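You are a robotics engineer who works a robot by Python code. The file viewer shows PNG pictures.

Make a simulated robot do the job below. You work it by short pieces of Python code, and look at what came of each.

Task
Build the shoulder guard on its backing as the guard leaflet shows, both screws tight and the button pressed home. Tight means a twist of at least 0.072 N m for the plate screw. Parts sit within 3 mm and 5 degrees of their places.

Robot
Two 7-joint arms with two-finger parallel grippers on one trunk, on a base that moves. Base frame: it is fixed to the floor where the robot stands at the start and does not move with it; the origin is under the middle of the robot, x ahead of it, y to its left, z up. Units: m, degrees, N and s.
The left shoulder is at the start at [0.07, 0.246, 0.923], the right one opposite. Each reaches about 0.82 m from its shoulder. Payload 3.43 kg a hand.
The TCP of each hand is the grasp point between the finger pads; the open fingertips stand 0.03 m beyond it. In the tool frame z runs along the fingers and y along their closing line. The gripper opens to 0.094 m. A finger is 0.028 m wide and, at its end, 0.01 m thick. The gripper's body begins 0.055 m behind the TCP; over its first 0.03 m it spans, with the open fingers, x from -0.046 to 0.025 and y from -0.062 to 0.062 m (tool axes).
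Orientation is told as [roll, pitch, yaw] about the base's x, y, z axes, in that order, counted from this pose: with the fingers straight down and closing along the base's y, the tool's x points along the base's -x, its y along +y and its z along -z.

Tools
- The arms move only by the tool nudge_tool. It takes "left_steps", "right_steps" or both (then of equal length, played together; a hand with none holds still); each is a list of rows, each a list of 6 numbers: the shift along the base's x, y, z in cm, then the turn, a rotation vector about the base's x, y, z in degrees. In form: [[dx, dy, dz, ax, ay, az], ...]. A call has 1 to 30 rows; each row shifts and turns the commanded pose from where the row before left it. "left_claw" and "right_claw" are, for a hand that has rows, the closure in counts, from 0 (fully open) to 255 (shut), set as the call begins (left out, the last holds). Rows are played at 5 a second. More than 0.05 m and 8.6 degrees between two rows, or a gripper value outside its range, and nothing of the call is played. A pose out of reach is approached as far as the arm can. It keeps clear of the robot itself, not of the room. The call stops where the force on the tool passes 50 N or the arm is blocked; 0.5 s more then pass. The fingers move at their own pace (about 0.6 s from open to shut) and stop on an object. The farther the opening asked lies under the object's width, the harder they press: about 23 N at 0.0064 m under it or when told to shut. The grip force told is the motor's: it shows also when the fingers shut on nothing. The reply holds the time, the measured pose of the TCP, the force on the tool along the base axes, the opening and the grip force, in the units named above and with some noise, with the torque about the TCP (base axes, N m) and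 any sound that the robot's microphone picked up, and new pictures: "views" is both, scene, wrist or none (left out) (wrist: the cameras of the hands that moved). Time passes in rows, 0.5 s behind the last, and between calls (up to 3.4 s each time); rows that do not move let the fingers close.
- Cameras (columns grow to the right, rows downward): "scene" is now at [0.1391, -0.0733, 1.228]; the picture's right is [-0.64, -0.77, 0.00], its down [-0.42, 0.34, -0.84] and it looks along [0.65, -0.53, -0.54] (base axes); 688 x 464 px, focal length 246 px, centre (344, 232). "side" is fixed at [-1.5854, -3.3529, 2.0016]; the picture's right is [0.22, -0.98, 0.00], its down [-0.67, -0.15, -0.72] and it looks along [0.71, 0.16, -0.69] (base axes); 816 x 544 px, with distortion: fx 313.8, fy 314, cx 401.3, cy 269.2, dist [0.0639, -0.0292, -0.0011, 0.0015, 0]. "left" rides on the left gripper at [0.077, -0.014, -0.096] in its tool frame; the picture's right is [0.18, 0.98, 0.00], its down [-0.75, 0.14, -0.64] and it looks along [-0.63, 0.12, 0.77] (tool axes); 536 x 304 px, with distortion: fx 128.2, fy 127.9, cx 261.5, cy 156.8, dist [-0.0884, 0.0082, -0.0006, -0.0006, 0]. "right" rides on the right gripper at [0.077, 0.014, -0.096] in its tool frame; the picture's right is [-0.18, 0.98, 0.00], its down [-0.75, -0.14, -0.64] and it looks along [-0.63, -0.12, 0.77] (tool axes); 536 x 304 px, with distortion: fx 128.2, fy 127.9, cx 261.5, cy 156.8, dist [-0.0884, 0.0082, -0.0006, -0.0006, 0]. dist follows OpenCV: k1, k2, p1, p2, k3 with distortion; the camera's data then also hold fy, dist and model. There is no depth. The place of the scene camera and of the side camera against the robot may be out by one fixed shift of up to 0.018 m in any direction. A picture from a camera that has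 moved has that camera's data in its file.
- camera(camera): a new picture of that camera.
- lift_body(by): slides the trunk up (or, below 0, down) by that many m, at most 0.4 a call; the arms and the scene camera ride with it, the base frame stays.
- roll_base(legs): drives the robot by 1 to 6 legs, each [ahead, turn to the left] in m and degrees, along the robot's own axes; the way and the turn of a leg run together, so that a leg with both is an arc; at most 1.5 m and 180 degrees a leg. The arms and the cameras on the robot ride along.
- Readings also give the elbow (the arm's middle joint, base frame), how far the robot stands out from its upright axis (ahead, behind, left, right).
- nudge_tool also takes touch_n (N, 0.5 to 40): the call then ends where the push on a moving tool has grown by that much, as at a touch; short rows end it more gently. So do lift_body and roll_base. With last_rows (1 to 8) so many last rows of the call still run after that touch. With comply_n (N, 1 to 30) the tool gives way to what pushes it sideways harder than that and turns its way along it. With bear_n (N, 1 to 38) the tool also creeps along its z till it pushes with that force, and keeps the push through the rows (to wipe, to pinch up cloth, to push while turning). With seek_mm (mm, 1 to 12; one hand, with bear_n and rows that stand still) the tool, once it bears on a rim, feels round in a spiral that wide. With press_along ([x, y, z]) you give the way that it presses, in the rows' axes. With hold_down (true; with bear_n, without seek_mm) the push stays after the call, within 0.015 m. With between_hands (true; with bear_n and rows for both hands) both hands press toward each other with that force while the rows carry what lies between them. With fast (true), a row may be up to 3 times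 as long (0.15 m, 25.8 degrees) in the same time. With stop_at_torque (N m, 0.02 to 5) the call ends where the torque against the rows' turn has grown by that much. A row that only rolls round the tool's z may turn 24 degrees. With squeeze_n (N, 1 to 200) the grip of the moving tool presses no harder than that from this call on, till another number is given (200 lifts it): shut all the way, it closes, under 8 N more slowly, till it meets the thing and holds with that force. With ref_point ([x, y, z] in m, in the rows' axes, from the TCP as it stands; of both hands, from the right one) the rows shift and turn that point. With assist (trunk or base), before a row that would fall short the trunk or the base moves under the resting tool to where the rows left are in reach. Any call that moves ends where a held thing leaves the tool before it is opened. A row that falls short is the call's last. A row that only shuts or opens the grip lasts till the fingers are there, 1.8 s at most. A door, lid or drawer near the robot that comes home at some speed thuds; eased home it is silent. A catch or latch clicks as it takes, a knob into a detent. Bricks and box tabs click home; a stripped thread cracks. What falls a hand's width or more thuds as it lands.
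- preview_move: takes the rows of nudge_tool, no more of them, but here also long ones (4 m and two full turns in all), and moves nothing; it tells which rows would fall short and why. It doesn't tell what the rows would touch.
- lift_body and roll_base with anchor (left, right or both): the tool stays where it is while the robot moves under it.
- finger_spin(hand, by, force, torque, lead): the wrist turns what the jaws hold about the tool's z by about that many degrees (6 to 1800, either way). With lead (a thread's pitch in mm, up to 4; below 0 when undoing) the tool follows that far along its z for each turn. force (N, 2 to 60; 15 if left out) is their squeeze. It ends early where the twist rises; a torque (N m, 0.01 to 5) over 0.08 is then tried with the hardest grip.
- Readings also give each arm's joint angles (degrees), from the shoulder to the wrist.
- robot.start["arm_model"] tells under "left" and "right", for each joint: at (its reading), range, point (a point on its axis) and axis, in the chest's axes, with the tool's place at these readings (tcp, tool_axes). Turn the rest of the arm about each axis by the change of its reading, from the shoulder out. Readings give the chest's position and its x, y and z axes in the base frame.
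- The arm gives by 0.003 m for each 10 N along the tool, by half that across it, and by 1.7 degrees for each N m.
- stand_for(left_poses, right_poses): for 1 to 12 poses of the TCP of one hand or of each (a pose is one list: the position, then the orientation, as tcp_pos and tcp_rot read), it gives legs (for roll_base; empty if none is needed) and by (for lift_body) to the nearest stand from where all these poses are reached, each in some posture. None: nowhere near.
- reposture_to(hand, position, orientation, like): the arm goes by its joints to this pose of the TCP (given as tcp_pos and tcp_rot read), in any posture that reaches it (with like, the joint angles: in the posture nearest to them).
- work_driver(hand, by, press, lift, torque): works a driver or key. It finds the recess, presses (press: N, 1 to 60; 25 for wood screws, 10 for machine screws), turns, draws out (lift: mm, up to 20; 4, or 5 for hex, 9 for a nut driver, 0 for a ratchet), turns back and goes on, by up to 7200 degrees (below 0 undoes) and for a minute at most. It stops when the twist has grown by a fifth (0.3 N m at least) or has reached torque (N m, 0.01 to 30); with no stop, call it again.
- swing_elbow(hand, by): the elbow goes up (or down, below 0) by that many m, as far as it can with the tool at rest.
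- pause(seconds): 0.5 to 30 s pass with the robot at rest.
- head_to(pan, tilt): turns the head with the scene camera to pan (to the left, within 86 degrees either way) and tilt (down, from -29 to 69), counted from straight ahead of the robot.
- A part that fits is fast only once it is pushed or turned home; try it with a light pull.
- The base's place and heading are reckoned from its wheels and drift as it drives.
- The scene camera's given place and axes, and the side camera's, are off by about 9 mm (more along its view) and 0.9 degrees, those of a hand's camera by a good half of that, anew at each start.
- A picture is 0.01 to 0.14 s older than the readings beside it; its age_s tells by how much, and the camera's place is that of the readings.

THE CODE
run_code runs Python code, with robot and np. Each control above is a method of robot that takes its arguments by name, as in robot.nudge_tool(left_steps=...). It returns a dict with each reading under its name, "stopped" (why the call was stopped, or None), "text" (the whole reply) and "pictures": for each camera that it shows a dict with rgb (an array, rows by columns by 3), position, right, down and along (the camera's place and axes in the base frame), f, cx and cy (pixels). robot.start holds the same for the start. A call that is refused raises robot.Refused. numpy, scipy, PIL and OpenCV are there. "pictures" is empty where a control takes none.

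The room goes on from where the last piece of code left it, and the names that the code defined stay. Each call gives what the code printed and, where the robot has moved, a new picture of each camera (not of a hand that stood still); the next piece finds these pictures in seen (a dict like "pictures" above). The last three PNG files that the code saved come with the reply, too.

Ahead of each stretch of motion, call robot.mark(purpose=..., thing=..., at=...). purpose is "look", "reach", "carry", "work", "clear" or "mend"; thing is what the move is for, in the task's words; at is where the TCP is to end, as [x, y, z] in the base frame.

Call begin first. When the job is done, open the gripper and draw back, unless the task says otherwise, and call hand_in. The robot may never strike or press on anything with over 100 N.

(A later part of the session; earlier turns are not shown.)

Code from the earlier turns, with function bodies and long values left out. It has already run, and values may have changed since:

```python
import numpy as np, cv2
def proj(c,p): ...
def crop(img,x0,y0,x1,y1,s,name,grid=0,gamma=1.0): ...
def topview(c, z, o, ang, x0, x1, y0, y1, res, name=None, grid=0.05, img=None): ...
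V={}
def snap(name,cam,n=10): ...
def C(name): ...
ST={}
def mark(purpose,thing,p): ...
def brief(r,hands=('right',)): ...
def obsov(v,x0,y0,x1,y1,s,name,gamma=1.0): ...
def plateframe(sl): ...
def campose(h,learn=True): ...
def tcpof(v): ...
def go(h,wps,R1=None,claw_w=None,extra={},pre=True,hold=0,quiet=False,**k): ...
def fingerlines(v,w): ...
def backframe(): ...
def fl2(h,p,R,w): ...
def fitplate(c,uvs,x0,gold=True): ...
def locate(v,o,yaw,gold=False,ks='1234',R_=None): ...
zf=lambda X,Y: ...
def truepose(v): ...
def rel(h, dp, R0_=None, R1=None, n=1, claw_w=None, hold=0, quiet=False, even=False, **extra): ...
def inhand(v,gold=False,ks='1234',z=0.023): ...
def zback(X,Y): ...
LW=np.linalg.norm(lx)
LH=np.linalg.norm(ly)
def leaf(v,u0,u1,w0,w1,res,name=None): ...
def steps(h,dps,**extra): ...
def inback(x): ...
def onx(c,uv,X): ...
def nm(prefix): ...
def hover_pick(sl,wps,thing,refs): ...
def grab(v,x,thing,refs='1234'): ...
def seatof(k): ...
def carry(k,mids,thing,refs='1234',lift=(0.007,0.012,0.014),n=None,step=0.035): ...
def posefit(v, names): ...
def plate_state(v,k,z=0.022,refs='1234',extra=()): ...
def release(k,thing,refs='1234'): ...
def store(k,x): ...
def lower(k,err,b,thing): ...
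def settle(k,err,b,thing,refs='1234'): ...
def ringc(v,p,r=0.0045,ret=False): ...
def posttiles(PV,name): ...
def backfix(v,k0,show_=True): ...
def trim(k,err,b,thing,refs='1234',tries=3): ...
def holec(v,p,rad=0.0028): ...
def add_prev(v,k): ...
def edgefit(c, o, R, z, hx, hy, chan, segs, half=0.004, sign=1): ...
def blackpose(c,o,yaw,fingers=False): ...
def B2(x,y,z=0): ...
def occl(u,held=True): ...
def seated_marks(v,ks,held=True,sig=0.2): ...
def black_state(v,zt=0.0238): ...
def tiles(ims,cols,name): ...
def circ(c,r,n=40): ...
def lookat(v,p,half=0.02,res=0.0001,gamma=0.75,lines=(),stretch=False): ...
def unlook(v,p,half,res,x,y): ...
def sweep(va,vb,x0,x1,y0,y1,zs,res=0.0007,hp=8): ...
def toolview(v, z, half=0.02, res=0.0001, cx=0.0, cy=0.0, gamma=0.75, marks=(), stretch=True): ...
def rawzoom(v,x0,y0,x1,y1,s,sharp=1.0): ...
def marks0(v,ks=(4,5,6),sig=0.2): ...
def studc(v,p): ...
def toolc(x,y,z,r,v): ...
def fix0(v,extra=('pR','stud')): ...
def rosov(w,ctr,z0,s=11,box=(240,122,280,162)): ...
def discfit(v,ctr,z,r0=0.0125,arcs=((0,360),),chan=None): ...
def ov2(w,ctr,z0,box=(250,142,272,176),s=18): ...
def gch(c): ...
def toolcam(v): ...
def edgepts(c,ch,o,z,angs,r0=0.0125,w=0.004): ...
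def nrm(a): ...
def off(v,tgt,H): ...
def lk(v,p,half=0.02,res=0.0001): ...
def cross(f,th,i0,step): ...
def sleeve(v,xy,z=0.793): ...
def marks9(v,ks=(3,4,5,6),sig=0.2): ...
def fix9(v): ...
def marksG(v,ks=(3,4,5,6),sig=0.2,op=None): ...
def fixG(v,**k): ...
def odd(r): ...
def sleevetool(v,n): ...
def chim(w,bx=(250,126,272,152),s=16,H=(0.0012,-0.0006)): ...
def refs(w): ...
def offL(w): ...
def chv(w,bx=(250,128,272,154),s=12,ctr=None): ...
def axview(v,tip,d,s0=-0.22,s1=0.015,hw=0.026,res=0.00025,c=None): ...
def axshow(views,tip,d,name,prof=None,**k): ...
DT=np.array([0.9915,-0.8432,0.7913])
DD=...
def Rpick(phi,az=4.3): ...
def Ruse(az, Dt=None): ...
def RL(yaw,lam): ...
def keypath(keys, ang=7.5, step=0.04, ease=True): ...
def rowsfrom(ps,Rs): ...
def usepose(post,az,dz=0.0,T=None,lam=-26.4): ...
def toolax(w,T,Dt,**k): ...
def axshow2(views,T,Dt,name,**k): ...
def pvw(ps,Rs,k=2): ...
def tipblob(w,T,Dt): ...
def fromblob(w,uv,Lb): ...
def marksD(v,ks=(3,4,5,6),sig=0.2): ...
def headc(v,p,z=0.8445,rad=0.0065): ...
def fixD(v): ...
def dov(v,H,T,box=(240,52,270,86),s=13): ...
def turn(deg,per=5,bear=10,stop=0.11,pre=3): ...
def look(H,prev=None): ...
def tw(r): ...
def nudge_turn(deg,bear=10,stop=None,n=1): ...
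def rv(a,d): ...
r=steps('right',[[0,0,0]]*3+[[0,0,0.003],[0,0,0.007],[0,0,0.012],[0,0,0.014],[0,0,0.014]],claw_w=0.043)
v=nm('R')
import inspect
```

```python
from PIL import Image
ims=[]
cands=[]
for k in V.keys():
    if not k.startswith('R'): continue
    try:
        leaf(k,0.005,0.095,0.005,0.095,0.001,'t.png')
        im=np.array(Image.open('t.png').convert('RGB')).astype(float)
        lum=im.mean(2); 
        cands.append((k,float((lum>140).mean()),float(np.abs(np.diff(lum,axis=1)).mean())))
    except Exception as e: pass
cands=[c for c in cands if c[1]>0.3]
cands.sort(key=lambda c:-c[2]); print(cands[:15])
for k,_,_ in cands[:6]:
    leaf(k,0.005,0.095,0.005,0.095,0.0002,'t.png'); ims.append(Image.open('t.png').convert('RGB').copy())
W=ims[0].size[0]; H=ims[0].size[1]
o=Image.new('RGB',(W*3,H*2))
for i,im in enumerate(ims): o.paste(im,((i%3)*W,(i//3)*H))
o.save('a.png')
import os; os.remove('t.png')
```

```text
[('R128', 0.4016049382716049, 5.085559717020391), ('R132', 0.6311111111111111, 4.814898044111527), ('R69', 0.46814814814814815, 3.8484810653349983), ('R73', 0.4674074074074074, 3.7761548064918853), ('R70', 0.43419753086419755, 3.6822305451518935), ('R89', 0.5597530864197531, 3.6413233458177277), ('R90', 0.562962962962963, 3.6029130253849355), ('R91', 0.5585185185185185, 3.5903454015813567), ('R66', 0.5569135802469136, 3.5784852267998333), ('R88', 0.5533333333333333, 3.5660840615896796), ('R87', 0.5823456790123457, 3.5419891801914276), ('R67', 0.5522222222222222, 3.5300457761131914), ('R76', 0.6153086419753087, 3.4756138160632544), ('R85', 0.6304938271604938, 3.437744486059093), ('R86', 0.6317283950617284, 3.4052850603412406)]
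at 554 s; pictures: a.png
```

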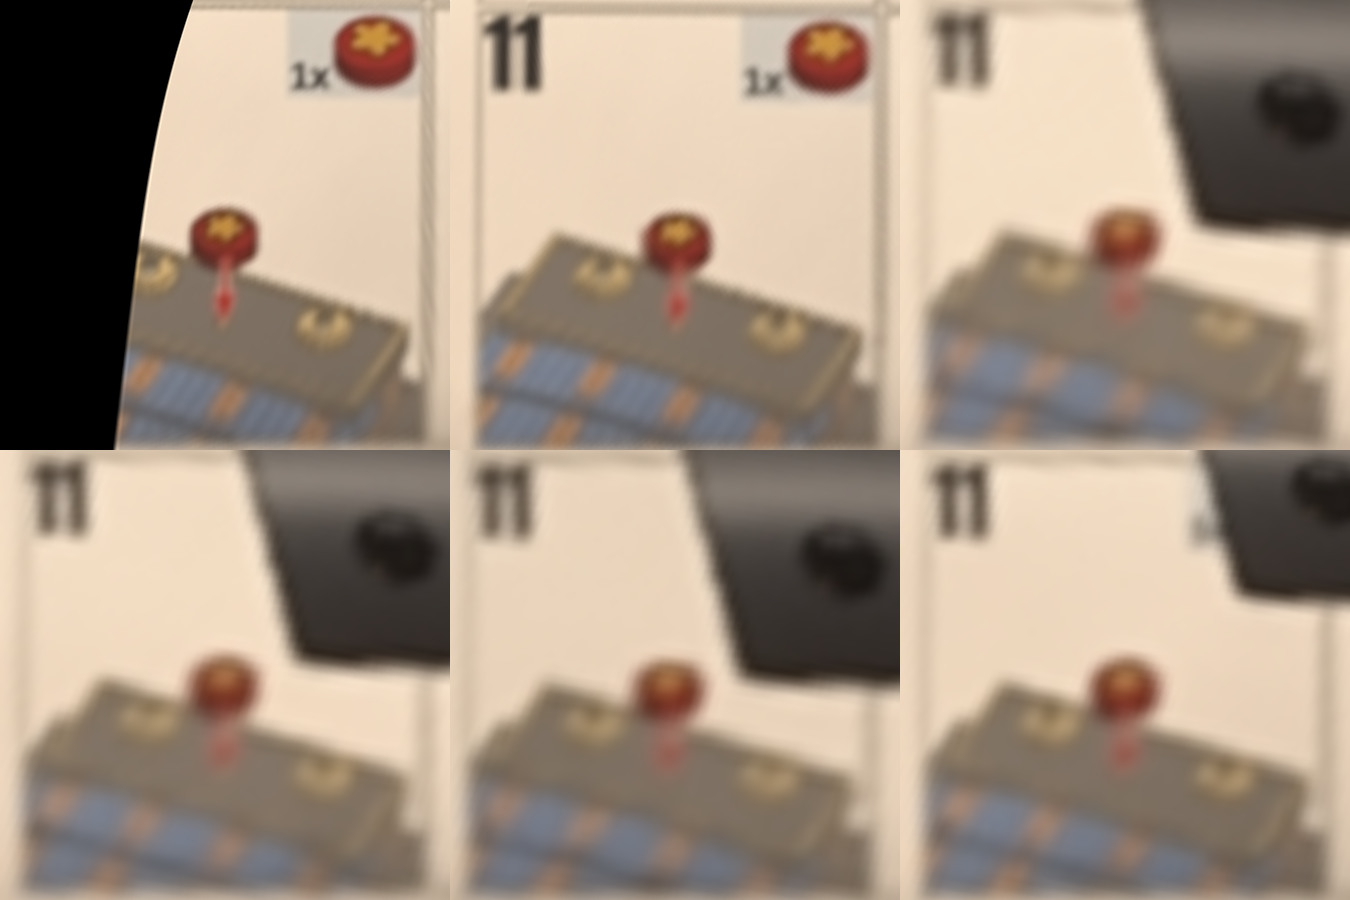

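```python
import cv2
from scipy import ndimage as ndi
out=[]
def flower_phase(g,cx,cy,sy,r0,r1):
    th=np.radians(np.arange(0,360,3)); rs=np.linspace(r0,r1,12)
    # angle measured ccw from picture-up
    xs=cx-np.outer(rs,np.sin(th)); ys=cy-np.outer(rs,np.cos(th))*sy
    pr=ndi.map_coordinates(g,[ys,xs],order=1).mean(0)
    z=(pr*np.exp(1j*5*th)).mean()
    return np.degrees(np.angle(z))/5, abs(z)/pr.std()
tl=[]
for k in ('R128','R132'):
    for (u0,u1,w0,w1) in ((0.040,0.060,0.038,0.058),(0.070,0.090,0.075,0.095)):
        leaf(k,u0,u1,w0,w1,0.00005,'t.png'); im=np.array(Image.open('t.png').convert('RGB')).astype(float)
        R_,G_,B_=im[...,0],im[...,1],im[...,2]
        g=G_-B_
        inside=ndi.binary_fill_holes((R_-G_)>45)
        inside=ndi.binary_erosion(inside,iterations=10)
        m=inside&(g>0.55*g[inside].max())
        lb,n=ndi.label(m); j=1+np.argmax(ndi.sum(m,lb,range(1,n+1))); m=lb==j
        cy,cx=ndi.center_of_mass(m); A=m.sum(); 
        ys,xs=np.nonzero(m); sy=ys.std()/xs.std(); rr=np.sqrt(A/np.pi/sy)
        print(k,u0,round(cx),round(cy),'sy',round(sy,2),'r',round(rr),[np.round(flower_phase(g,cx,cy,s_,0.8*rr,1.3*rr),2) for s_ in (0.64,0.7,0.76)])
        tl.append(Image.fromarray(im.astype(np.uint8)))
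o=Image.new('RGB',(802,802))
for i,im in enumerate(tl): o.paste(im,((i%2)*401,(i//2)*401))
o.save('a.png')
leaf('R132',0.005,0.095,0.002,0.06,0.0001,'b.png'); os.remove('t.png')
```

```text
R128 0.04 193 170 sy 0.72 r 60 [array([-23.91,   0.18]), array([-24.71,   0.23]), array([-25.58,   0.26])]
R128 0.07 197 150 sy 0.71 r 81 [array([-24.88,   0.58]), array([-25.31,   0.67]), array([-25.68,   0.65])]
R132 0.04 208 191 sy 0.63 r 62 [array([-25.25,   0.05]), array([-25.57,   0.06]), array([-26.42,   0.06])]
R132 0.07 212 173 sy 0.72 r 79 [array([-25.7 ,   0.41]), array([-25.99,   0.6 ]), array([-26.39,   0.61])]
at 554 s; pictures: a.png, b.png
```

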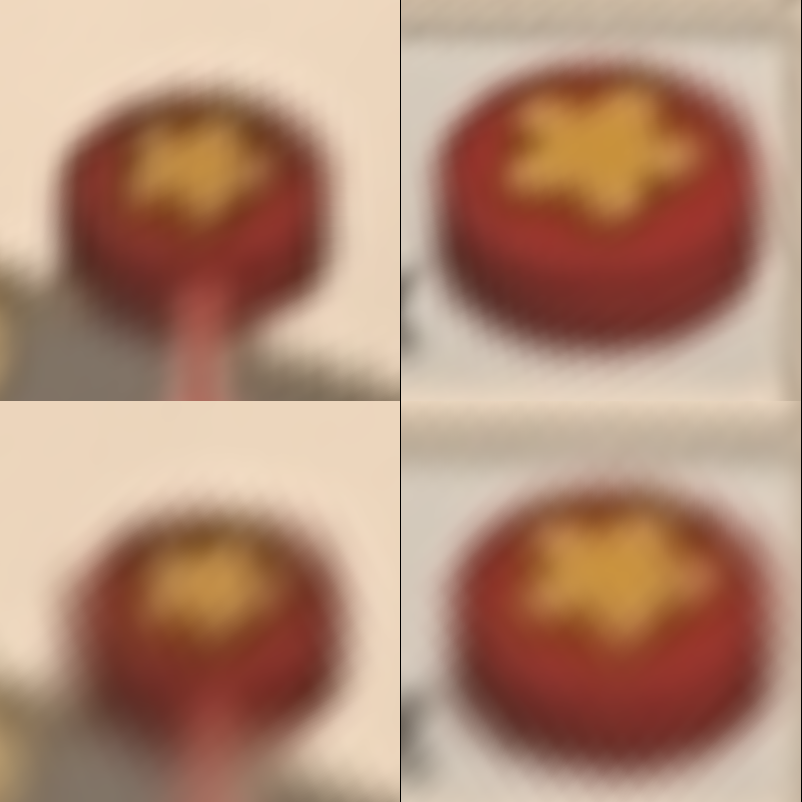

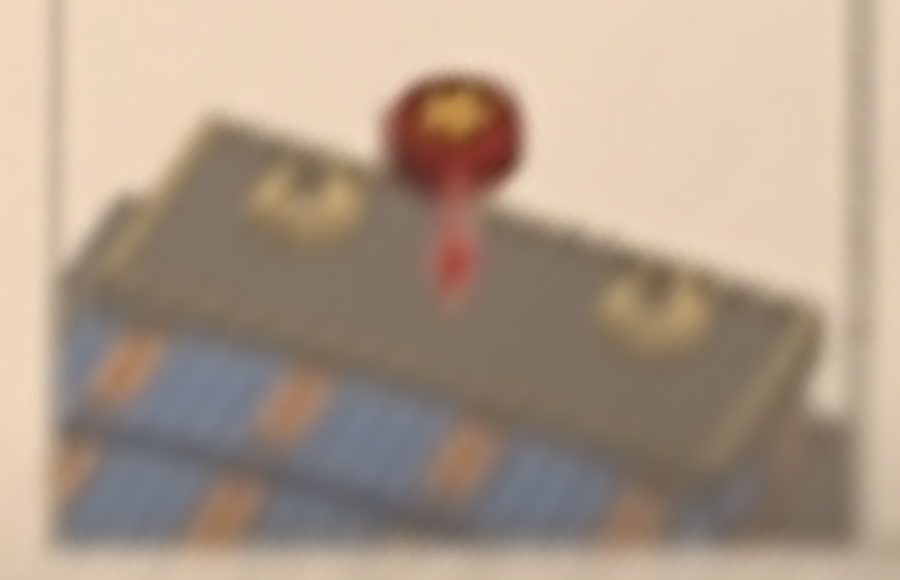

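```python
B0=np.array([0.968,-0.803,0.799])
L=[]
for k in V.keys():
    if not k.startswith('R'): continue
    try:
        c=C(k); px=proj(c,B0); d=np.linalg.norm(np.array(c['position'] if 'position' in c else c['p'])-B0)
    except Exception as e:
        print(k,e,c.keys() if isinstance(c,dict) else type(c)); break
    if 5<px[0]<530 and 5<px[1]<299: L.append((round(d,3),k,np.round(px)))
L.sort(key=lambda t:t[0]); print(L[:25])
```

```text
[(np.float64(0.133), 'R55', array([221.,  42.])), (np.float64(0.15), 'R54', array([229.,  36.])), (np.float64(0.173), 'R94', array([243., 159.])), (np.float64(0.173), 'R95', array([243., 159.])), (np.float64(0.19), 'R81', array([333., 169.])), (np.float64(0.19), 'R82', array([333., 169.])), (np.float64(0.193), 'R80', array([332., 166.])), (np.float64(0.194), 'R96', array([244., 149.])), (np.float64(0.198), 'R93', array([245., 147.])), (np.float64(0.198), 'R115', array([251., 177.])), (np.float64(0.198), 'R117', array([252., 177.])), (np.float64(0.198), 'R119', array([251., 178.])), (np.float64(0.199), 'R116', array([252., 177.])), (np.float64(0.199), 'R118', array([252., 178.])), (np.float64(0.199), 'R120', array([252., 178.])), (np.float64(0.199), 'R121', array([252., 178.])), (np.float64(0.199), 'R122', array([252., 178.])), (np.float64(0.205), 'R79', array([316., 149.])), (np.float64(0.217), 'R123', array([253., 166.])), (np.float64(0.219), 'R114', array([252., 166.])), (np.float64(0.246), 'R138', array([229.,  79.])), (np.float64(0.246), 'R139', array([229.,  79.])), (np.float64(0.247), 'R157', array([229.,  79.])), (np.float64(0.248), 'R137', array([230.,  81.])), (np.float64(0.261), 'R78', array([304., 128.]))]
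at 554 s; pictures: none, as the robot has not moved
```

```python
tl=[]
def btop(k,ctr,z,half=0.025,res=0.000125):
    topview(C(k),z,np.array(ctr[:2]),0,-half,half,-half,half,res,'t.png',grid=1.0)
    im=np.array(Image.open('t.png').convert('RGB')).astype(float); os.remove('t.png'); return im
def flower(k,ctr,z,half=0.025,res=0.000125):
    im=btop(k,ctr,z,half,res); R_,G_,B_=im[...,0],im[...,1],im[...,2]
    g=G_-B_
    red=((R_-G_)/(R_+G_+10)>0.3)
    lb,n=ndi.label(red); j=1+np.argmax(ndi.sum(red,lb,range(1,n+1))); red=lb==j
    hull=cv2.convexHull(np.argwhere(red)[:,::-1].astype(np.int32)); ins=np.zeros(red.shape,np.uint8); cv2.fillConvexPoly(ins,hull,1)
    inside=ndi.binary_erosion(ins>0,iterations=6)
    m=inside&(g>0.55*np.percentile(g[inside],99))
    lb,n=ndi.label(m); j=1+np.argmax(ndi.sum(m,lb,range(1,n+1))); m=ndi.binary_fill_holes(lb==j)
    cy,cx=ndi.center_of_mass(m); rr=np.sqrt(m.sum()/np.pi)
    ph=flower_phase(g,cx,cy,1.0,0.8*rr,1.3*rr)
    return im,(cx,cy,rr*res*1000),ph
for k in ('R55','R54','R94','R95','R81','R96','R93','R115','R157','R158','R138','R123'):
    im,c_,ph=flower(k,B0,0.799); print(k,im.shape,np.round(c_,1),np.round(ph,2)); tl.append(Image.fromarray(im.astype(np.uint8)))
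W,H=tl[0].size
o=Image.new('RGB',(W*4,H*3))
for i,im in enumerate(tl): o.paste(im,((i%4)*W,(i//4)*H))
o.save('a.png')
```

```text
R55 (400, 400, 3) [194.2 213.7   8.3] [-24.53   0.7 ]
R54 (400, 400, 3) [186.2 208.2   8.2] [-24.78   0.7 ]
R94 (400, 400, 3) [224.8 354.5   0.8] [14.06  0.02]
R95 (400, 400, 3) [273.  248.1   2.3] [16.92  0.02]
R81 (400, 400, 3) [242.8 190.7   6.6] [-27.5    0.09]
R96 (400, 400, 3) [231.  265.1   3.6] [-7.31  0.  ]
R93 (400, 400, 3) [104.5 261.5   3. ] [-26.74   0.  ]
R115 (400, 400, 3) [102.9 237.1   4. ] [31.37  0.04]
R157 (400, 400, 3) [191.  257.2   4.9] [11.44  0.01]
R158 (400, 400, 3) [225.6 245.2   4.9] [26.66  0.01]
R138 (400, 400, 3) [201.7 229.9   7.3] [-24.1   0.1]
Traceback (most recent call last):
  File "code191", line 18, in <module>
    im,c_,ph=flower(k,B0,0.799); print(k,im.shape,np.round(c_,1),np.round(ph,2)); tl.append(Image.fromarray(im.astype(np.uint8)))
             ~~~~~~^^^^^^^^^^^^
  File "code191", line 9, in flower
    lb,n=ndi.label(red); j=1+np.argmax(ndi.sum(red,lb,range(1,n+1))); red=lb==j
                             ~~~~~~~~~^^^^^^^^^^^^^^^^^^^^^^^^^^^^^^
ValueError: attempt to get argmax of an empty sequence
at 554 s; pictures: none, as the robot has not moved
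```

```python
tl=[]
for k in ('R55','R54','R81','R80','R79','R78','R157','R158'):
    im=btop(k,B0,0.799,0.05,0.00025); tl.append(Image.fromarray(im.astype(np.uint8)))
    p_,R_=tcpof(k) if isinstance(tcpof(k),tuple) else (tcpof(k),None)
    print(k,np.round(p_,4), None if R_ is None else np.round(np.degrees(np.arctan2(-R_[0,1],R_[1,1])),1))
W,H=tl[0].size
o=Image.new('RGB',(W*4,H*2))
for i,im in enumerate(tl): o.paste(im,((i%4)*W,(i//4)*H))
o.save('a.png')
im=btop('R55',B0,0.799,0.025,0.0000625); Image.fromarray(im.astype(np.uint8)).save('b.png')
```

```text
R55 [ 1.0657 -0.7821  0.8309] 4.6
R54 [ 1.0713 -0.7872  0.8482] 4.0
R81 [ 1.0583 -0.8476  0.817 ] 94.3
R80 [ 1.059  -0.8464  0.8233] 94.3
R79 [ 1.0461 -0.8385  0.8549] 94.1
R78 [ 1.0456 -0.8396  0.9236] 94.3
R157 [ 0.8165 -0.8565  0.8159] -176.0
R158 [ 0.8181 -0.8572  0.865 ] -176.2
at 554 s; pictures: a.png, b.png
```

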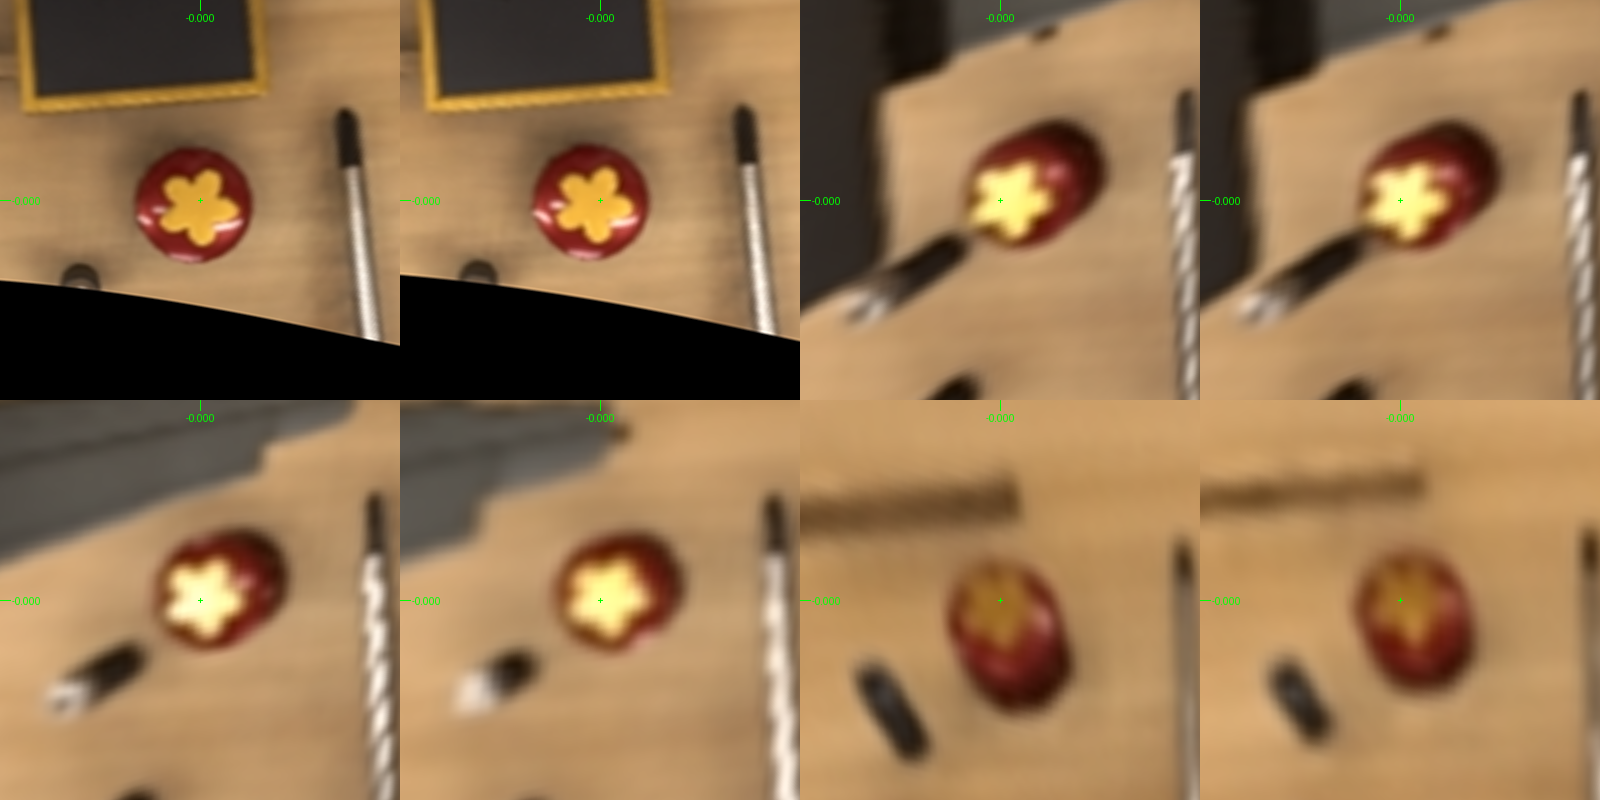

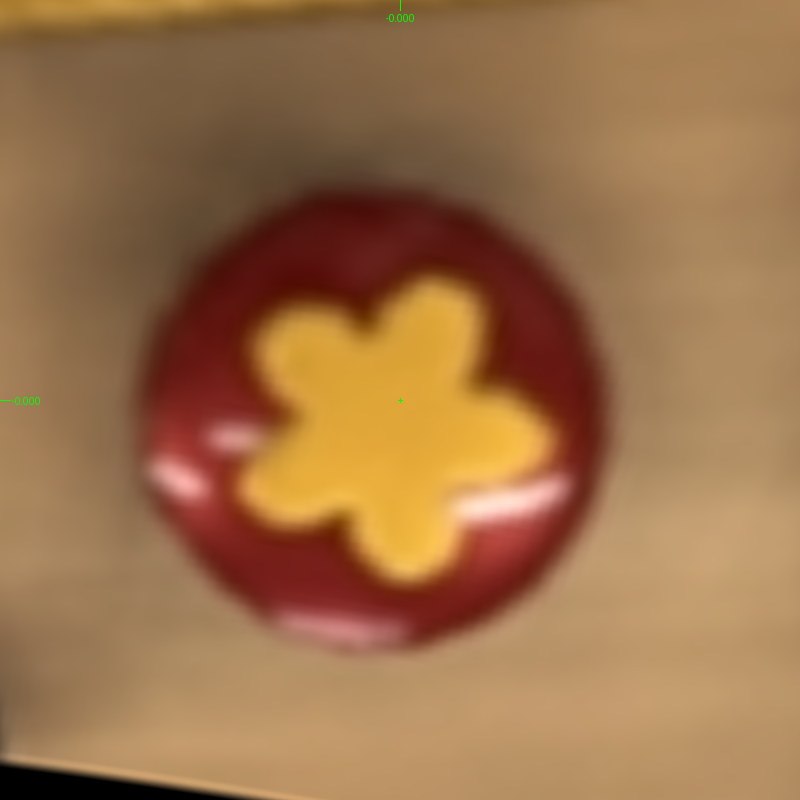

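```python
p0_,Rc_=campose('right')
keysB=[[p0_[0],p0_[1],p0_[2],-176.3,59.7],[0.855,-0.848,0.895,-145,38],[0.925,-0.822,0.900,-80,10],[0.960,-0.806,0.876,-36,1],[0.9675,-0.8025,0.850,-24.5,0]]
ps,Rs,Q=keypath(keysB,ang=8.2,step=0.045)
rows=rowsfrom(ps,Rs); print(len(rows)); print(np.round(np.array(rows),2))
print(pvw(ps,Rs))
pts=np.array([[x,y,z] for x,y,z in [(0.014,0.032,0.031),(-0.014,0.032,0.031),(0.014,-0.032,0.031),(-0.014,-0.032,0.031),(-0.046,0.062,-0.055),(-0.046,-0.062,-0.055),(0.1,0.03,-0.08)]])
print([round(float(min((p+R_@q)[2] for q in pts)),3) for p,R_ in zip(ps,Rs)])
```

```text
23
[[ 0.23 -0.02  0.25  0.29  1.44  1.85]
 [ 0.54 -0.04  0.58  0.49  3.36  4.35]
 [ 0.77 -0.04  0.79  0.24  4.72  6.31]
 [ 0.78 -0.03  0.68 -0.27  4.52  6.45]
 [ 0.8  -0.01  0.5  -0.74  4.2   6.63]
 [ 0.81 -0.    0.23 -1.13  3.77  6.83]
 [ 0.83  0.02  0.1  -1.5   3.43  6.94]
 [ 0.84  0.04  0.09 -1.84  3.12  7.  ]
 [ 0.85  0.05  0.08 -2.13  2.77  7.07]
 [ 0.85  0.06  0.07 -2.35  2.37  7.14]
 [ 0.85  0.07  0.05 -2.49  1.95  7.22]
 [ 0.84  0.08  0.04 -2.55  1.52  7.3 ]
 [ 0.82  0.09  0.03 -2.51  1.09  7.39]
 [ 0.79  0.09  0.02 -2.38  0.69  7.48]
 [ 0.76  0.09  0.   -2.16  0.32  7.57]
 [ 0.72  0.09 -0.11 -1.99  0.03  7.63]
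 [ 0.7   0.1  -0.27 -1.83 -0.22  7.67]
 [ 0.67  0.11 -0.41 -1.61 -0.41  7.71]
 [ 0.65  0.11 -0.54 -1.34 -0.55  7.75]
 [ 0.62  0.1  -0.66 -1.03 -0.6   7.79]
 [ 0.6   0.09 -0.98 -0.71 -0.55  7.83]
 [ 0.39  0.06 -1.39 -0.33 -0.32  5.5 ]
 [ 0.16  0.03 -0.63 -0.11 -0.12  2.36]]
every row is in reach
[0.837, 0.839, 0.844, 0.85, 0.856, 0.86, 0.862, 0.863, 0.863, 0.864, 0.865, 0.865, 0.866, 0.866, 0.867, 0.867, 0.866, 0.864, 0.86, 0.855, 0.849, 0.839, 0.825, 0.819]
at 554 s; pictures: scene, side
```

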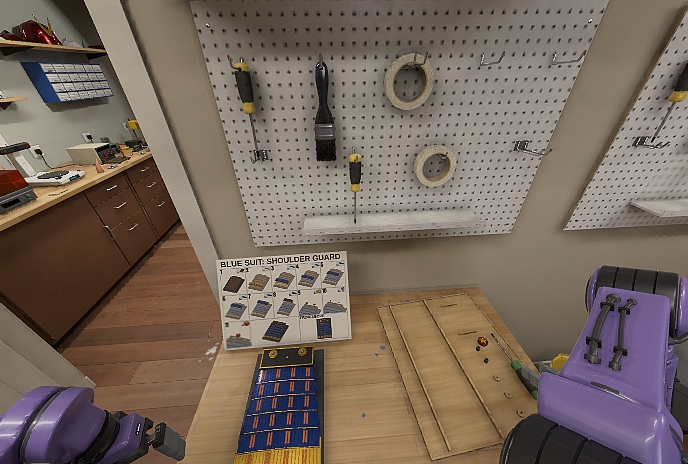

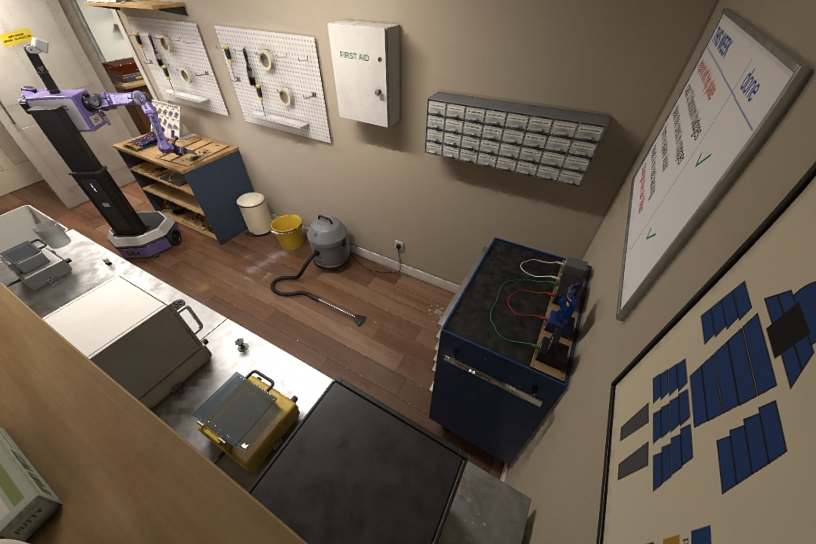

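```python
mark('reach','button',[0.9675,-0.8025,0.819])
rows=[list(map(float,r_)) for r_ in rows]
r=robot.nudge_tool(right_steps=rows); ST.update({k:v_ for k,v_ in r.items() if k!='pictures'}); print(r['stopped'],odd(r))
brief(r,('right',))
v=nm('R'); snap(v,'right',5); print(v, campose('right'))
im,c_,ph=flower(v,B0,0.799); print(np.round(c_,1),np.round(ph,2)); Image.fromarray(im.astype(np.uint8)).resize((800,800),Image.BICUBIC).save('a.png')
crop(V[v],190,90,330,230,6,'b.png')
```

```text
None ['clock: 559.1', "right joints allow a turn about the tool's z of: [200.0, -200.0]"]
right p [ 0.9684 -0.8002  0.8511] rpy [ -0.2   0.1 -24.6] F [0.1 0.5 0. ] T [-0.    0.05 -0.02] open 0.0429 grip 0.0 q [102.4, 45.7, -44.1, 70.5, 67.4, -52.0, -24.7]
t 559.1 chest [0.2543, -0.4297, 1.2476] stopped: None
right joints allow a turn about the tool's z of: [200.0, -200.0]
R159 (array([ 0.968 , -0.8012,  0.8503]), array([[-0.9099,  0.4147, -0.0051],
       [ 0.4147,  0.9099, -0.0028],
       [ 0.0034, -0.0047, -1.    ]]))
[208.6 226.1   8.7] [-24.97   0.67]
at 559 s; pictures: scene, right, side, a.png, b.png
```

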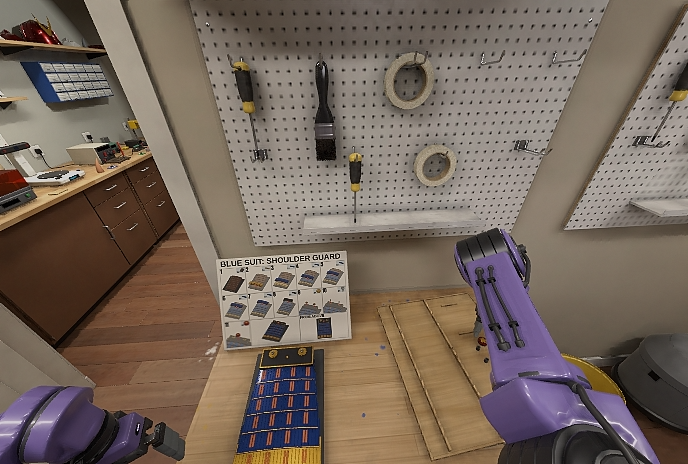

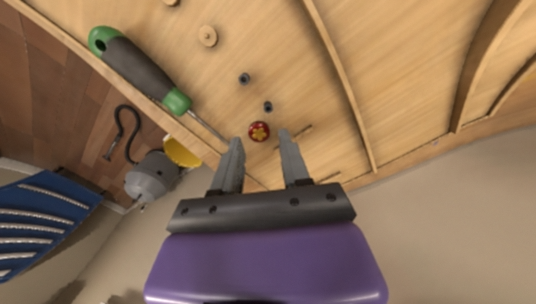

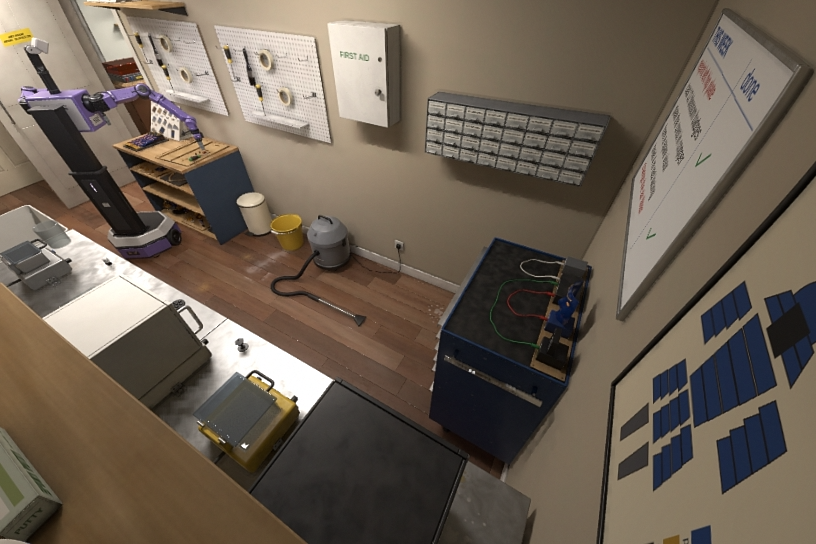

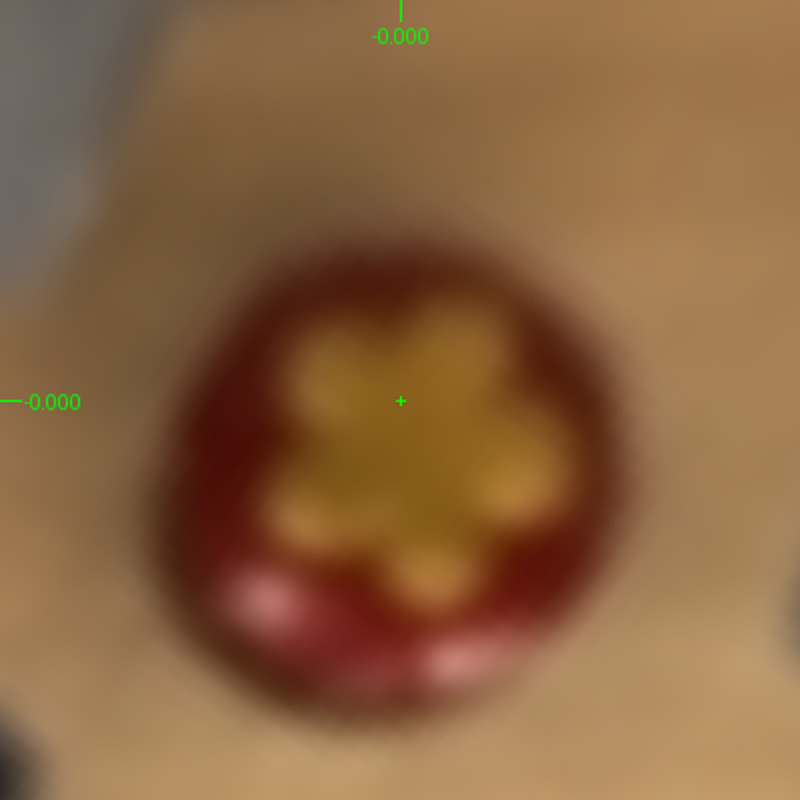

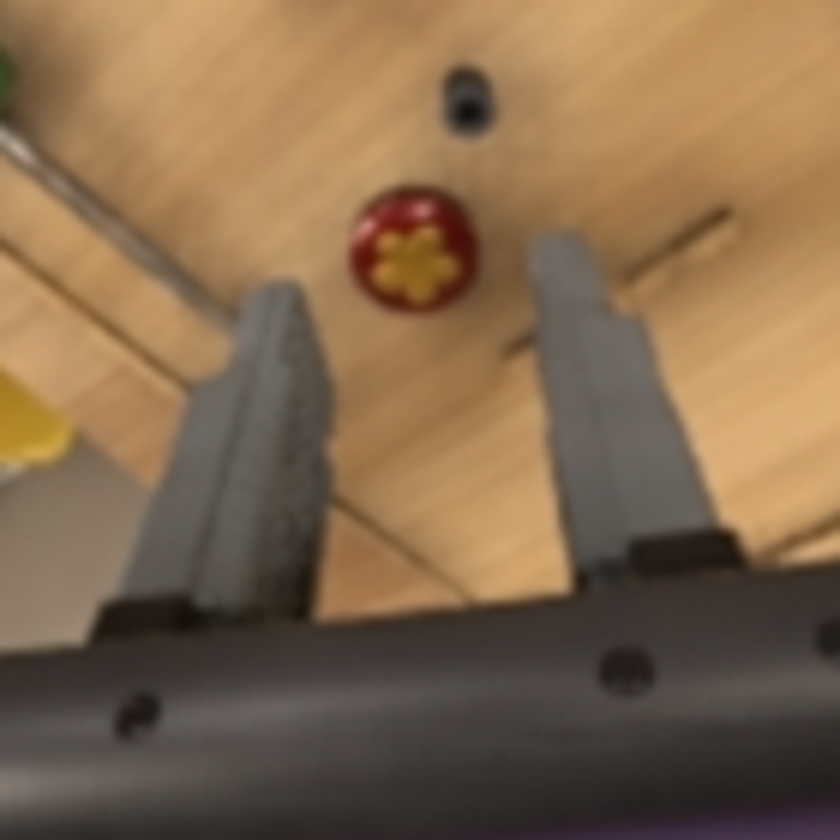

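```python
from scipy.optimize import least_squares
def campos(k):
    c=C(k); return np.array(c['position'] if 'position' in c else c['p'])
def redness(k):
    im=np.asarray(V[k]['rgb']).astype(float)
    return im
def sil_edges(k,ctr,n=72,ch='G'):
    # subpixel outline of the (dark red) button against the wood, in raw pixels
    im=np.asarray(V[k]['rgb']).astype(float); g=(im[...,1]/255.)**2.2
    c=C(k); p0=np.array(proj(c,ctr)); d=np.linalg.norm(campos(k)-ctr); rp=0.0145*128/d
    E=[]
    for a in np.linspace(0,2*np.pi,n,endpoint=False):
        u=np.array([np.cos(a),np.sin(a)]); rs=np.arange(0.7*rp,1.55*rp,0.05)
        pr=ndi.map_coordinates(g**(1/2.2),[p0[1]+rs*u[1],p0[0]+rs*u[0]],order=3)
        dg=ndi.gaussian_filter1d(pr,6,order=1); j=np.argmax(dg)
        if 3<j<len(rs)-4: E.append(p0+rs[j]*u)
    return np.array(E)
def model_pts(x,y,z0,r,h):
    th=np.linspace(0,2*np.pi,90,endpoint=False)
    return np.vstack([np.c_[x+r*np.cos(th),y+r*np.sin(th),np.full(90,z)] for z in (z0,z0+h)])
def sil_res(k,E,P):
    c=C(k); U=np.array([proj(c,p) for p in P]).astype(np.float32); hull=cv2.convexHull(U)
    return np.array([cv2.pointPolygonTest(hull,(float(e[0]),float(e[1])),True) for e in E])
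for k in ('R159','R55','R54'):
    E=sil_edges(k,np.array([0.966,-0.803,0.791]))
    for h in (0.007,0.009):
        s=least_squares(lambda q:sil_res(k,E,model_pts(q[0]/1000,q[1]/1000,0.7865,q[2]/1000,h)),[966,-803,14.3],loss='soft_l1',f_scale=0.2,diff_step=1e-4,x_scale=1)
        print(k,h,np.round(s.x,2),len(E),np.round(np.median(np.abs(s.fun)),3))
for z in (0.795,0.797,0.799,0.801):
    print(z,[ (k,np.round([B0[0]-(flower(k,B0,z)[1][1]-200)*0.000125,B0[1]-(flower(k,B0,z)[1][0]-200)*0.000125],4)) for k in ('R159','R55','R54')])
```

```text
R159 0.007 [ 966.15 -804.83   14.58] 72 0.095
R159 0.009 [ 965.66 -804.38   14.14] 72 0.109
R55 0.007 [ 966.55 -803.23   14.33] 72 0.579
R55 0.009 [ 966.75 -802.93   14.02] 72 0.54
R54 0.007 [ 966.8  -802.83   13.79] 72 0.332
R54 0.009 [ 967.05 -802.56   13.55] 72 0.307
0.795 [('R159', array([ 0.9665, -0.8055])), ('R55', array([ 0.9658, -0.8032])), ('R54', array([ 0.9664, -0.8019]))]
0.797 [('R159', array([ 0.9656, -0.8048])), ('R55', array([ 0.966 , -0.8027])), ('R54', array([ 0.9667, -0.8016]))]
0.799 [('R159', array([ 0.9647, -0.8041])), ('R55', array([ 0.9663, -0.8023])), ('R54', array([ 0.967 , -0.8013]))]
0.801 [('R159', array([ 0.9639, -0.8034])), ('R55', array([ 0.9665, -0.8018])), ('R54', array([ 0.9673, -0.8009]))]
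at 559 s; pictures: none, as the robot has not moved
```

```python
p_,R_=tcpof('R159'); Bc=np.array([0.9659,-0.8047])
ax=p_+R_@np.array([0.0009,-0.0006,0.028]); d=Bc-ax[:2]; dz=0.8190-p_[2]; print(p_,d,dz)
r=steps('right',[[d[0]*0.4,d[1]*0.4,dz*0.2,0,0,-0.15],[d[0]*0.4,d[1]*0.4,dz*0.25,0,0,-0.1],[d[0]*0.2,d[1]*0.2,dz*0.25],[0,0,dz*0.2],[0,0,dz*0.1]],touch_n=4)
v=nm('R'); snap(v,'right',5); print(v)
E=sil_edges(v,np.array([0.966,-0.8045,0.791]))
s=least_squares(lambda q:sil_res(v,E,model_pts(q[0]/1000,q[1]/1000,0.7865,q[2]/1000,0.0075)),[966,-804,14.3],loss='soft_l1',f_scale=0.2,diff_step=1e-4)
p_,R_=tcpof(v); print(np.round(s.x,2),np.median(np.abs(s.fun)),p_,'button in tool',np.round(R_.T@(np.array([s.x[0]/1000,s.x[1]/1000,0.7865])-p_)*1000,2))
crop(V[v],190,90,330,230,6,'b.png')
```

```text
[ 0.968  -0.8012  0.8503] [-0.0008 -0.0032] -0.03130171765538037
right p [ 0.9674 -0.8034  0.8202] rpy [ -0.2   0.2 -24.8] F [0.5 0.  0.2] T [ 0.01  0.03 -0.04] open 0.0429 grip 0.2 q [93.5, 47.8, -38.0, 64.7, 69.4, -51.4, -24.4]
t 560.9 chest [0.2531, -0.4313, 1.2526] stopped: None
right joints allow a turn about the tool's z of: [190.0, -190.0]
  cam-tcp [ 0.9674 -0.8038  0.8209] [ -0.09   0.3  -24.57]
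R160
[ 968.03 -803.66   15.03] 0.14805787531240272 [ 0.9674 -0.8038  0.8209] button in tool [-0.67  0.41 34.42]
at 561 s; pictures: scene, right, side, b.png
```

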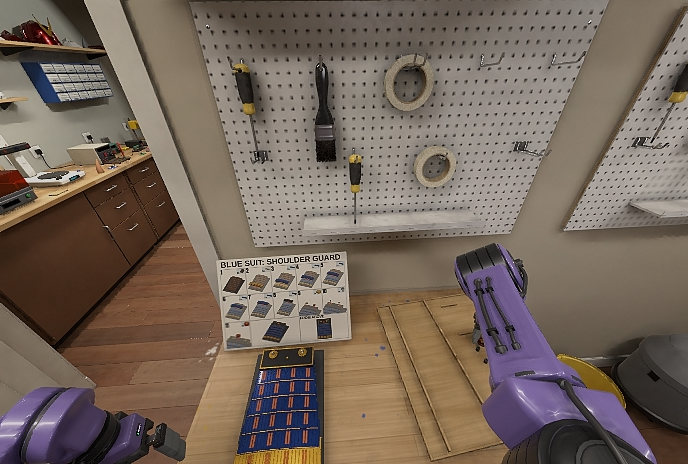

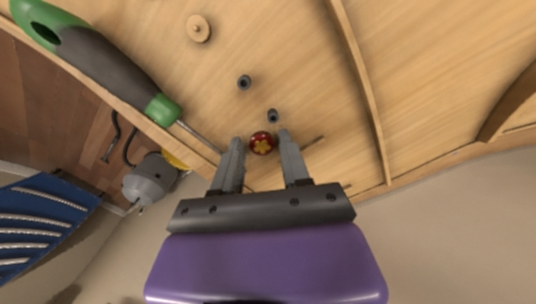

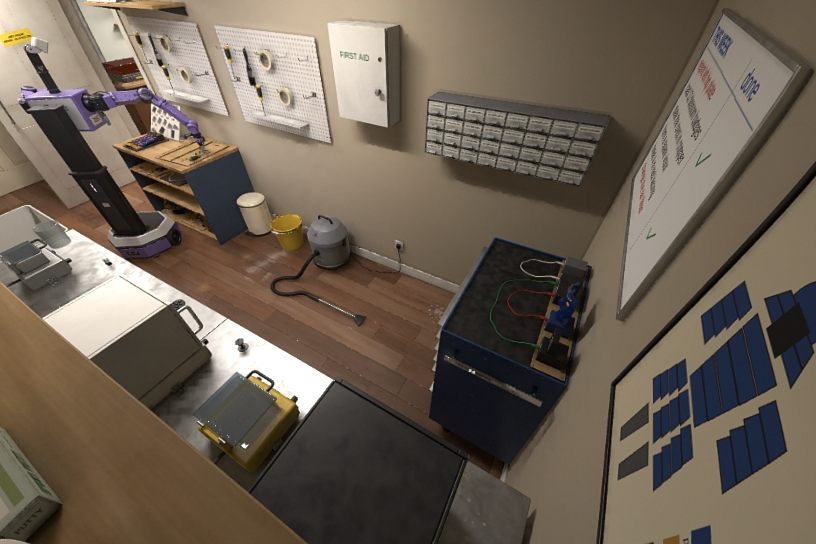

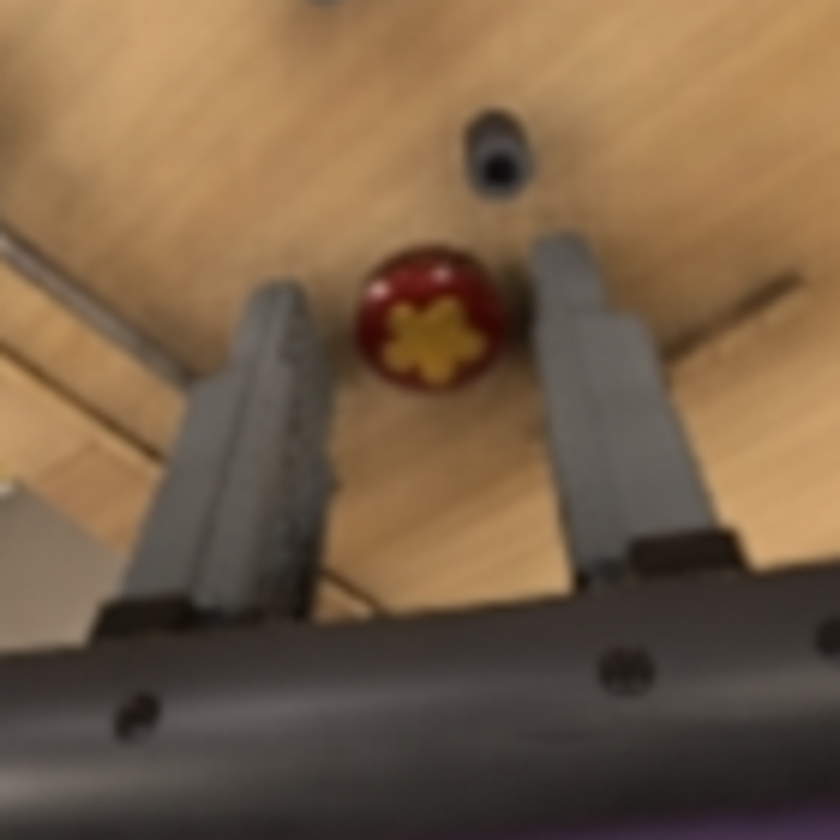

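```python
r=steps('right',[[0.0004,0,-0.0016]])
r=steps('right',[[0,0,0]]*4,claw_w=0,squeeze_n=200)
print(odd(r))
v=nm('R'); snap(v,'right',6); print(v); vG=v
crop(V[v],220,110,300,190,10,'b.png')
```

```text
right p [ 0.9669 -0.8054  0.8187] rpy [ -0.2   0.2 -24.8] F [ 0.2  0.2 -0.8] T [ 0.    0.   -0.02] open 0.0429 grip 0.2 q [93.2, 47.9, -37.7, 64.4, 69.4, -51.4, -24.4]
t 561.5 chest [0.2531, -0.4312, 1.2526] stopped: None
right joints allow a turn about the tool's z of: [190.0, -190.0]
  cam-tcp [ 0.9673 -0.803   0.8183] [ -0.28   0.33 -24.63]
right p [ 0.9671 -0.8054  0.8184] rpy [ -0.2   0.2 -24.8] F [-0.4 -0.3 -0.3] T [-0.02  0.    0.  ] open 0.029 grip 23.1 q [93.1, 47.9, -37.6, 64.3, 69.3, -51.4, -24.3]
t 562.6 chest [0.2531, -0.4312, 1.2526] stopped: None
right joints allow a turn about the tool's z of: [190.0, -190.0]
  cam-tcp [ 0.9675 -0.8031  0.818 ] [ -0.26   0.33 -24.64]
['clock: 562.6', "right joints allow a turn about the tool's z of: [190.0, -190.0]"]
R161
at 563 s; pictures: scene, right, side, b.png
```

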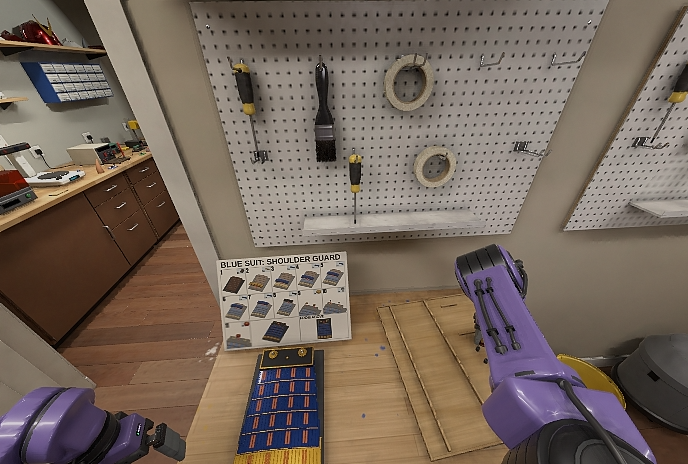

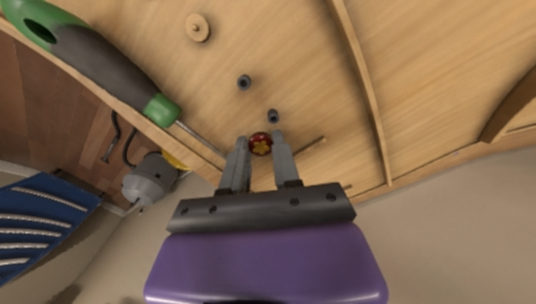

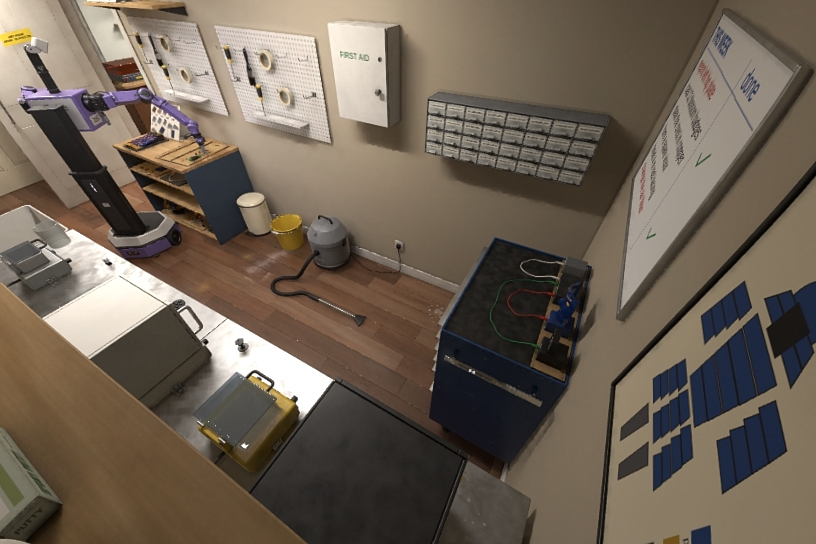

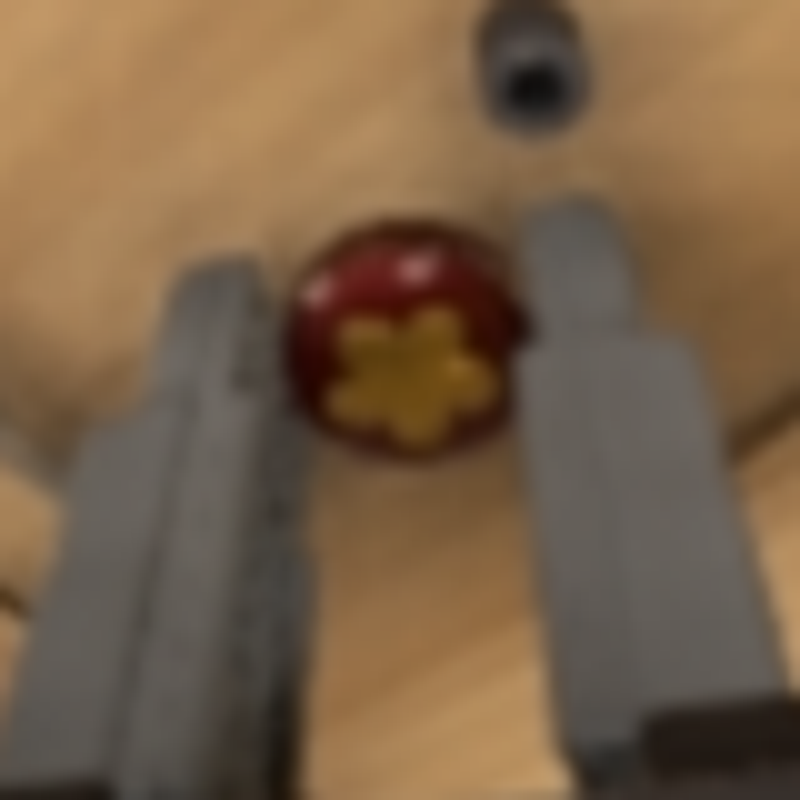

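```python
def inhand(k,zt,half=0.02,res=0.0001):
    # flower centre and phase in the tool frame on the plane tool z = zt
    p_,R_=tcpof(k); c=C(k); im=np.asarray(V[k]['rgb']).astype(float)
    n=int(2*half/res); a=(np.arange(n)-(n-1)/2)*res
    xs,ys=np.meshgrid(a,-a,indexing='ij')  # rows: tool +x downward ; cols: tool +y to the left
    P=p_+ (R_@np.stack([xs.ravel(),ys.ravel(),np.full(xs.size,zt)])).T
    U=np.array(proj(c,P)); U=U if U.shape[1]==2 else U.T
    o=np.stack([ndi.map_coordinates(im[...,i],[U[:,1],U[:,0]],order=3).reshape(n,n) for i in range(3)],-1)
    g=(o[...,1]-o[...,2])
    disc=np.hypot(xs,ys)<0.0125
    m=disc&(g>0.55*np.percentile(g[disc],95))
    lb,nn=ndi.label(m); j=1+np.argmax(ndi.sum(m,lb,range(1,nn+1))); m=ndi.binary_fill_holes(lb==j)
    cy,cx=ndi.center_of_mass(m); rr=np.sqrt(m.sum()/np.pi)
    ph=flower_phase(g,cx,cy,1.0,0.8*rr,1.3*rr)
    return np.clip(o,0,255).astype(np.uint8),np.array([(cy-(n-1)/2)*res,-(cx-(n-1)/2)*res,rr*res])*1000,ph
for zt in (0.019,0.021,0.023):
    o,c_,ph=inhand(vG,zt); print(zt,np.round(c_,2),np.round(ph,2))
o,c_,ph=inhand(vG,0.021); Image.fromarray(o).resize((800,800),Image.BICUBIC).save('a.png')
p0_,Rc_=campose('right'); print(p0_)
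keysC=[[0.9673,-0.8042,0.8184,-24.7,0],[0.9673,-0.8035,0.850,-24.7,0],[0.962,-0.75,0.905,-22,0],[0.948,-0.50,0.928,-11,0],[0.9485,-0.27,0.924,-3,0],[0.9492,-0.1766,0.915,-1.4,0]]
ps,Rs,Q=keypath(keysC,ang=8.2,step=0.04)
rows=rowsfrom(ps,Rs); print(len(rows)); print(np.round(np.array(rows),2))
print(pvw(ps,Rs))
```

```text
0.019 [ 2.07 -0.42  8.52] [-0.82  0.68]
0.021 [ 0.67 -0.7   8.66] [-0.82  0.68]
0.023 [-0.72 -0.99  8.8 ] [-0.82  0.68]
[ 0.9675 -0.8031  0.818 ]
20
[[ 0.    0.01  1.15  0.    0.    0.  ]
 [ 0.04  0.17  2.66  0.    0.    0.05]
 [ 0.38  2.17  3.07  0.    0.    1.12]
 [ 0.61  3.25  1.84  0.    0.    1.65]
 [ 0.74  3.68  0.73  0.    0.    1.77]
 [ 0.76  3.71  0.53  0.    0.    1.75]
 [ 0.79  3.72  0.4   0.    0.    1.71]
 [ 0.83  3.72  0.29  0.    0.    1.67]
 [ 0.88  3.71  0.19  0.    0.    1.62]
 [ 0.95  3.7   0.1   0.    0.    1.56]
 [ 1.04  3.68  0.01  0.    0.    1.5 ]
 [ 1.06  3.67 -0.02  0.    0.    1.51]
 [ 1.06  3.67 -0.05  0.    0.    1.49]
 [ 1.06  3.67 -0.07  0.    0.    1.42]
 [ 1.06  3.67 -0.09  0.    0.    1.28]
 [ 1.07  3.67 -0.11  0.    0.    1.09]
 [ 1.07  3.67 -0.15  0.    0.    0.86]
 [ 1.08  3.65 -0.36  0.    0.    0.7 ]
 [ 0.76  2.55 -0.32  0.    0.    0.39]
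 [ 0.32  1.09 -0.14  0.    0.    0.14]]
every row is in reach
at 563 s; pictures: scene, side, a.png
```

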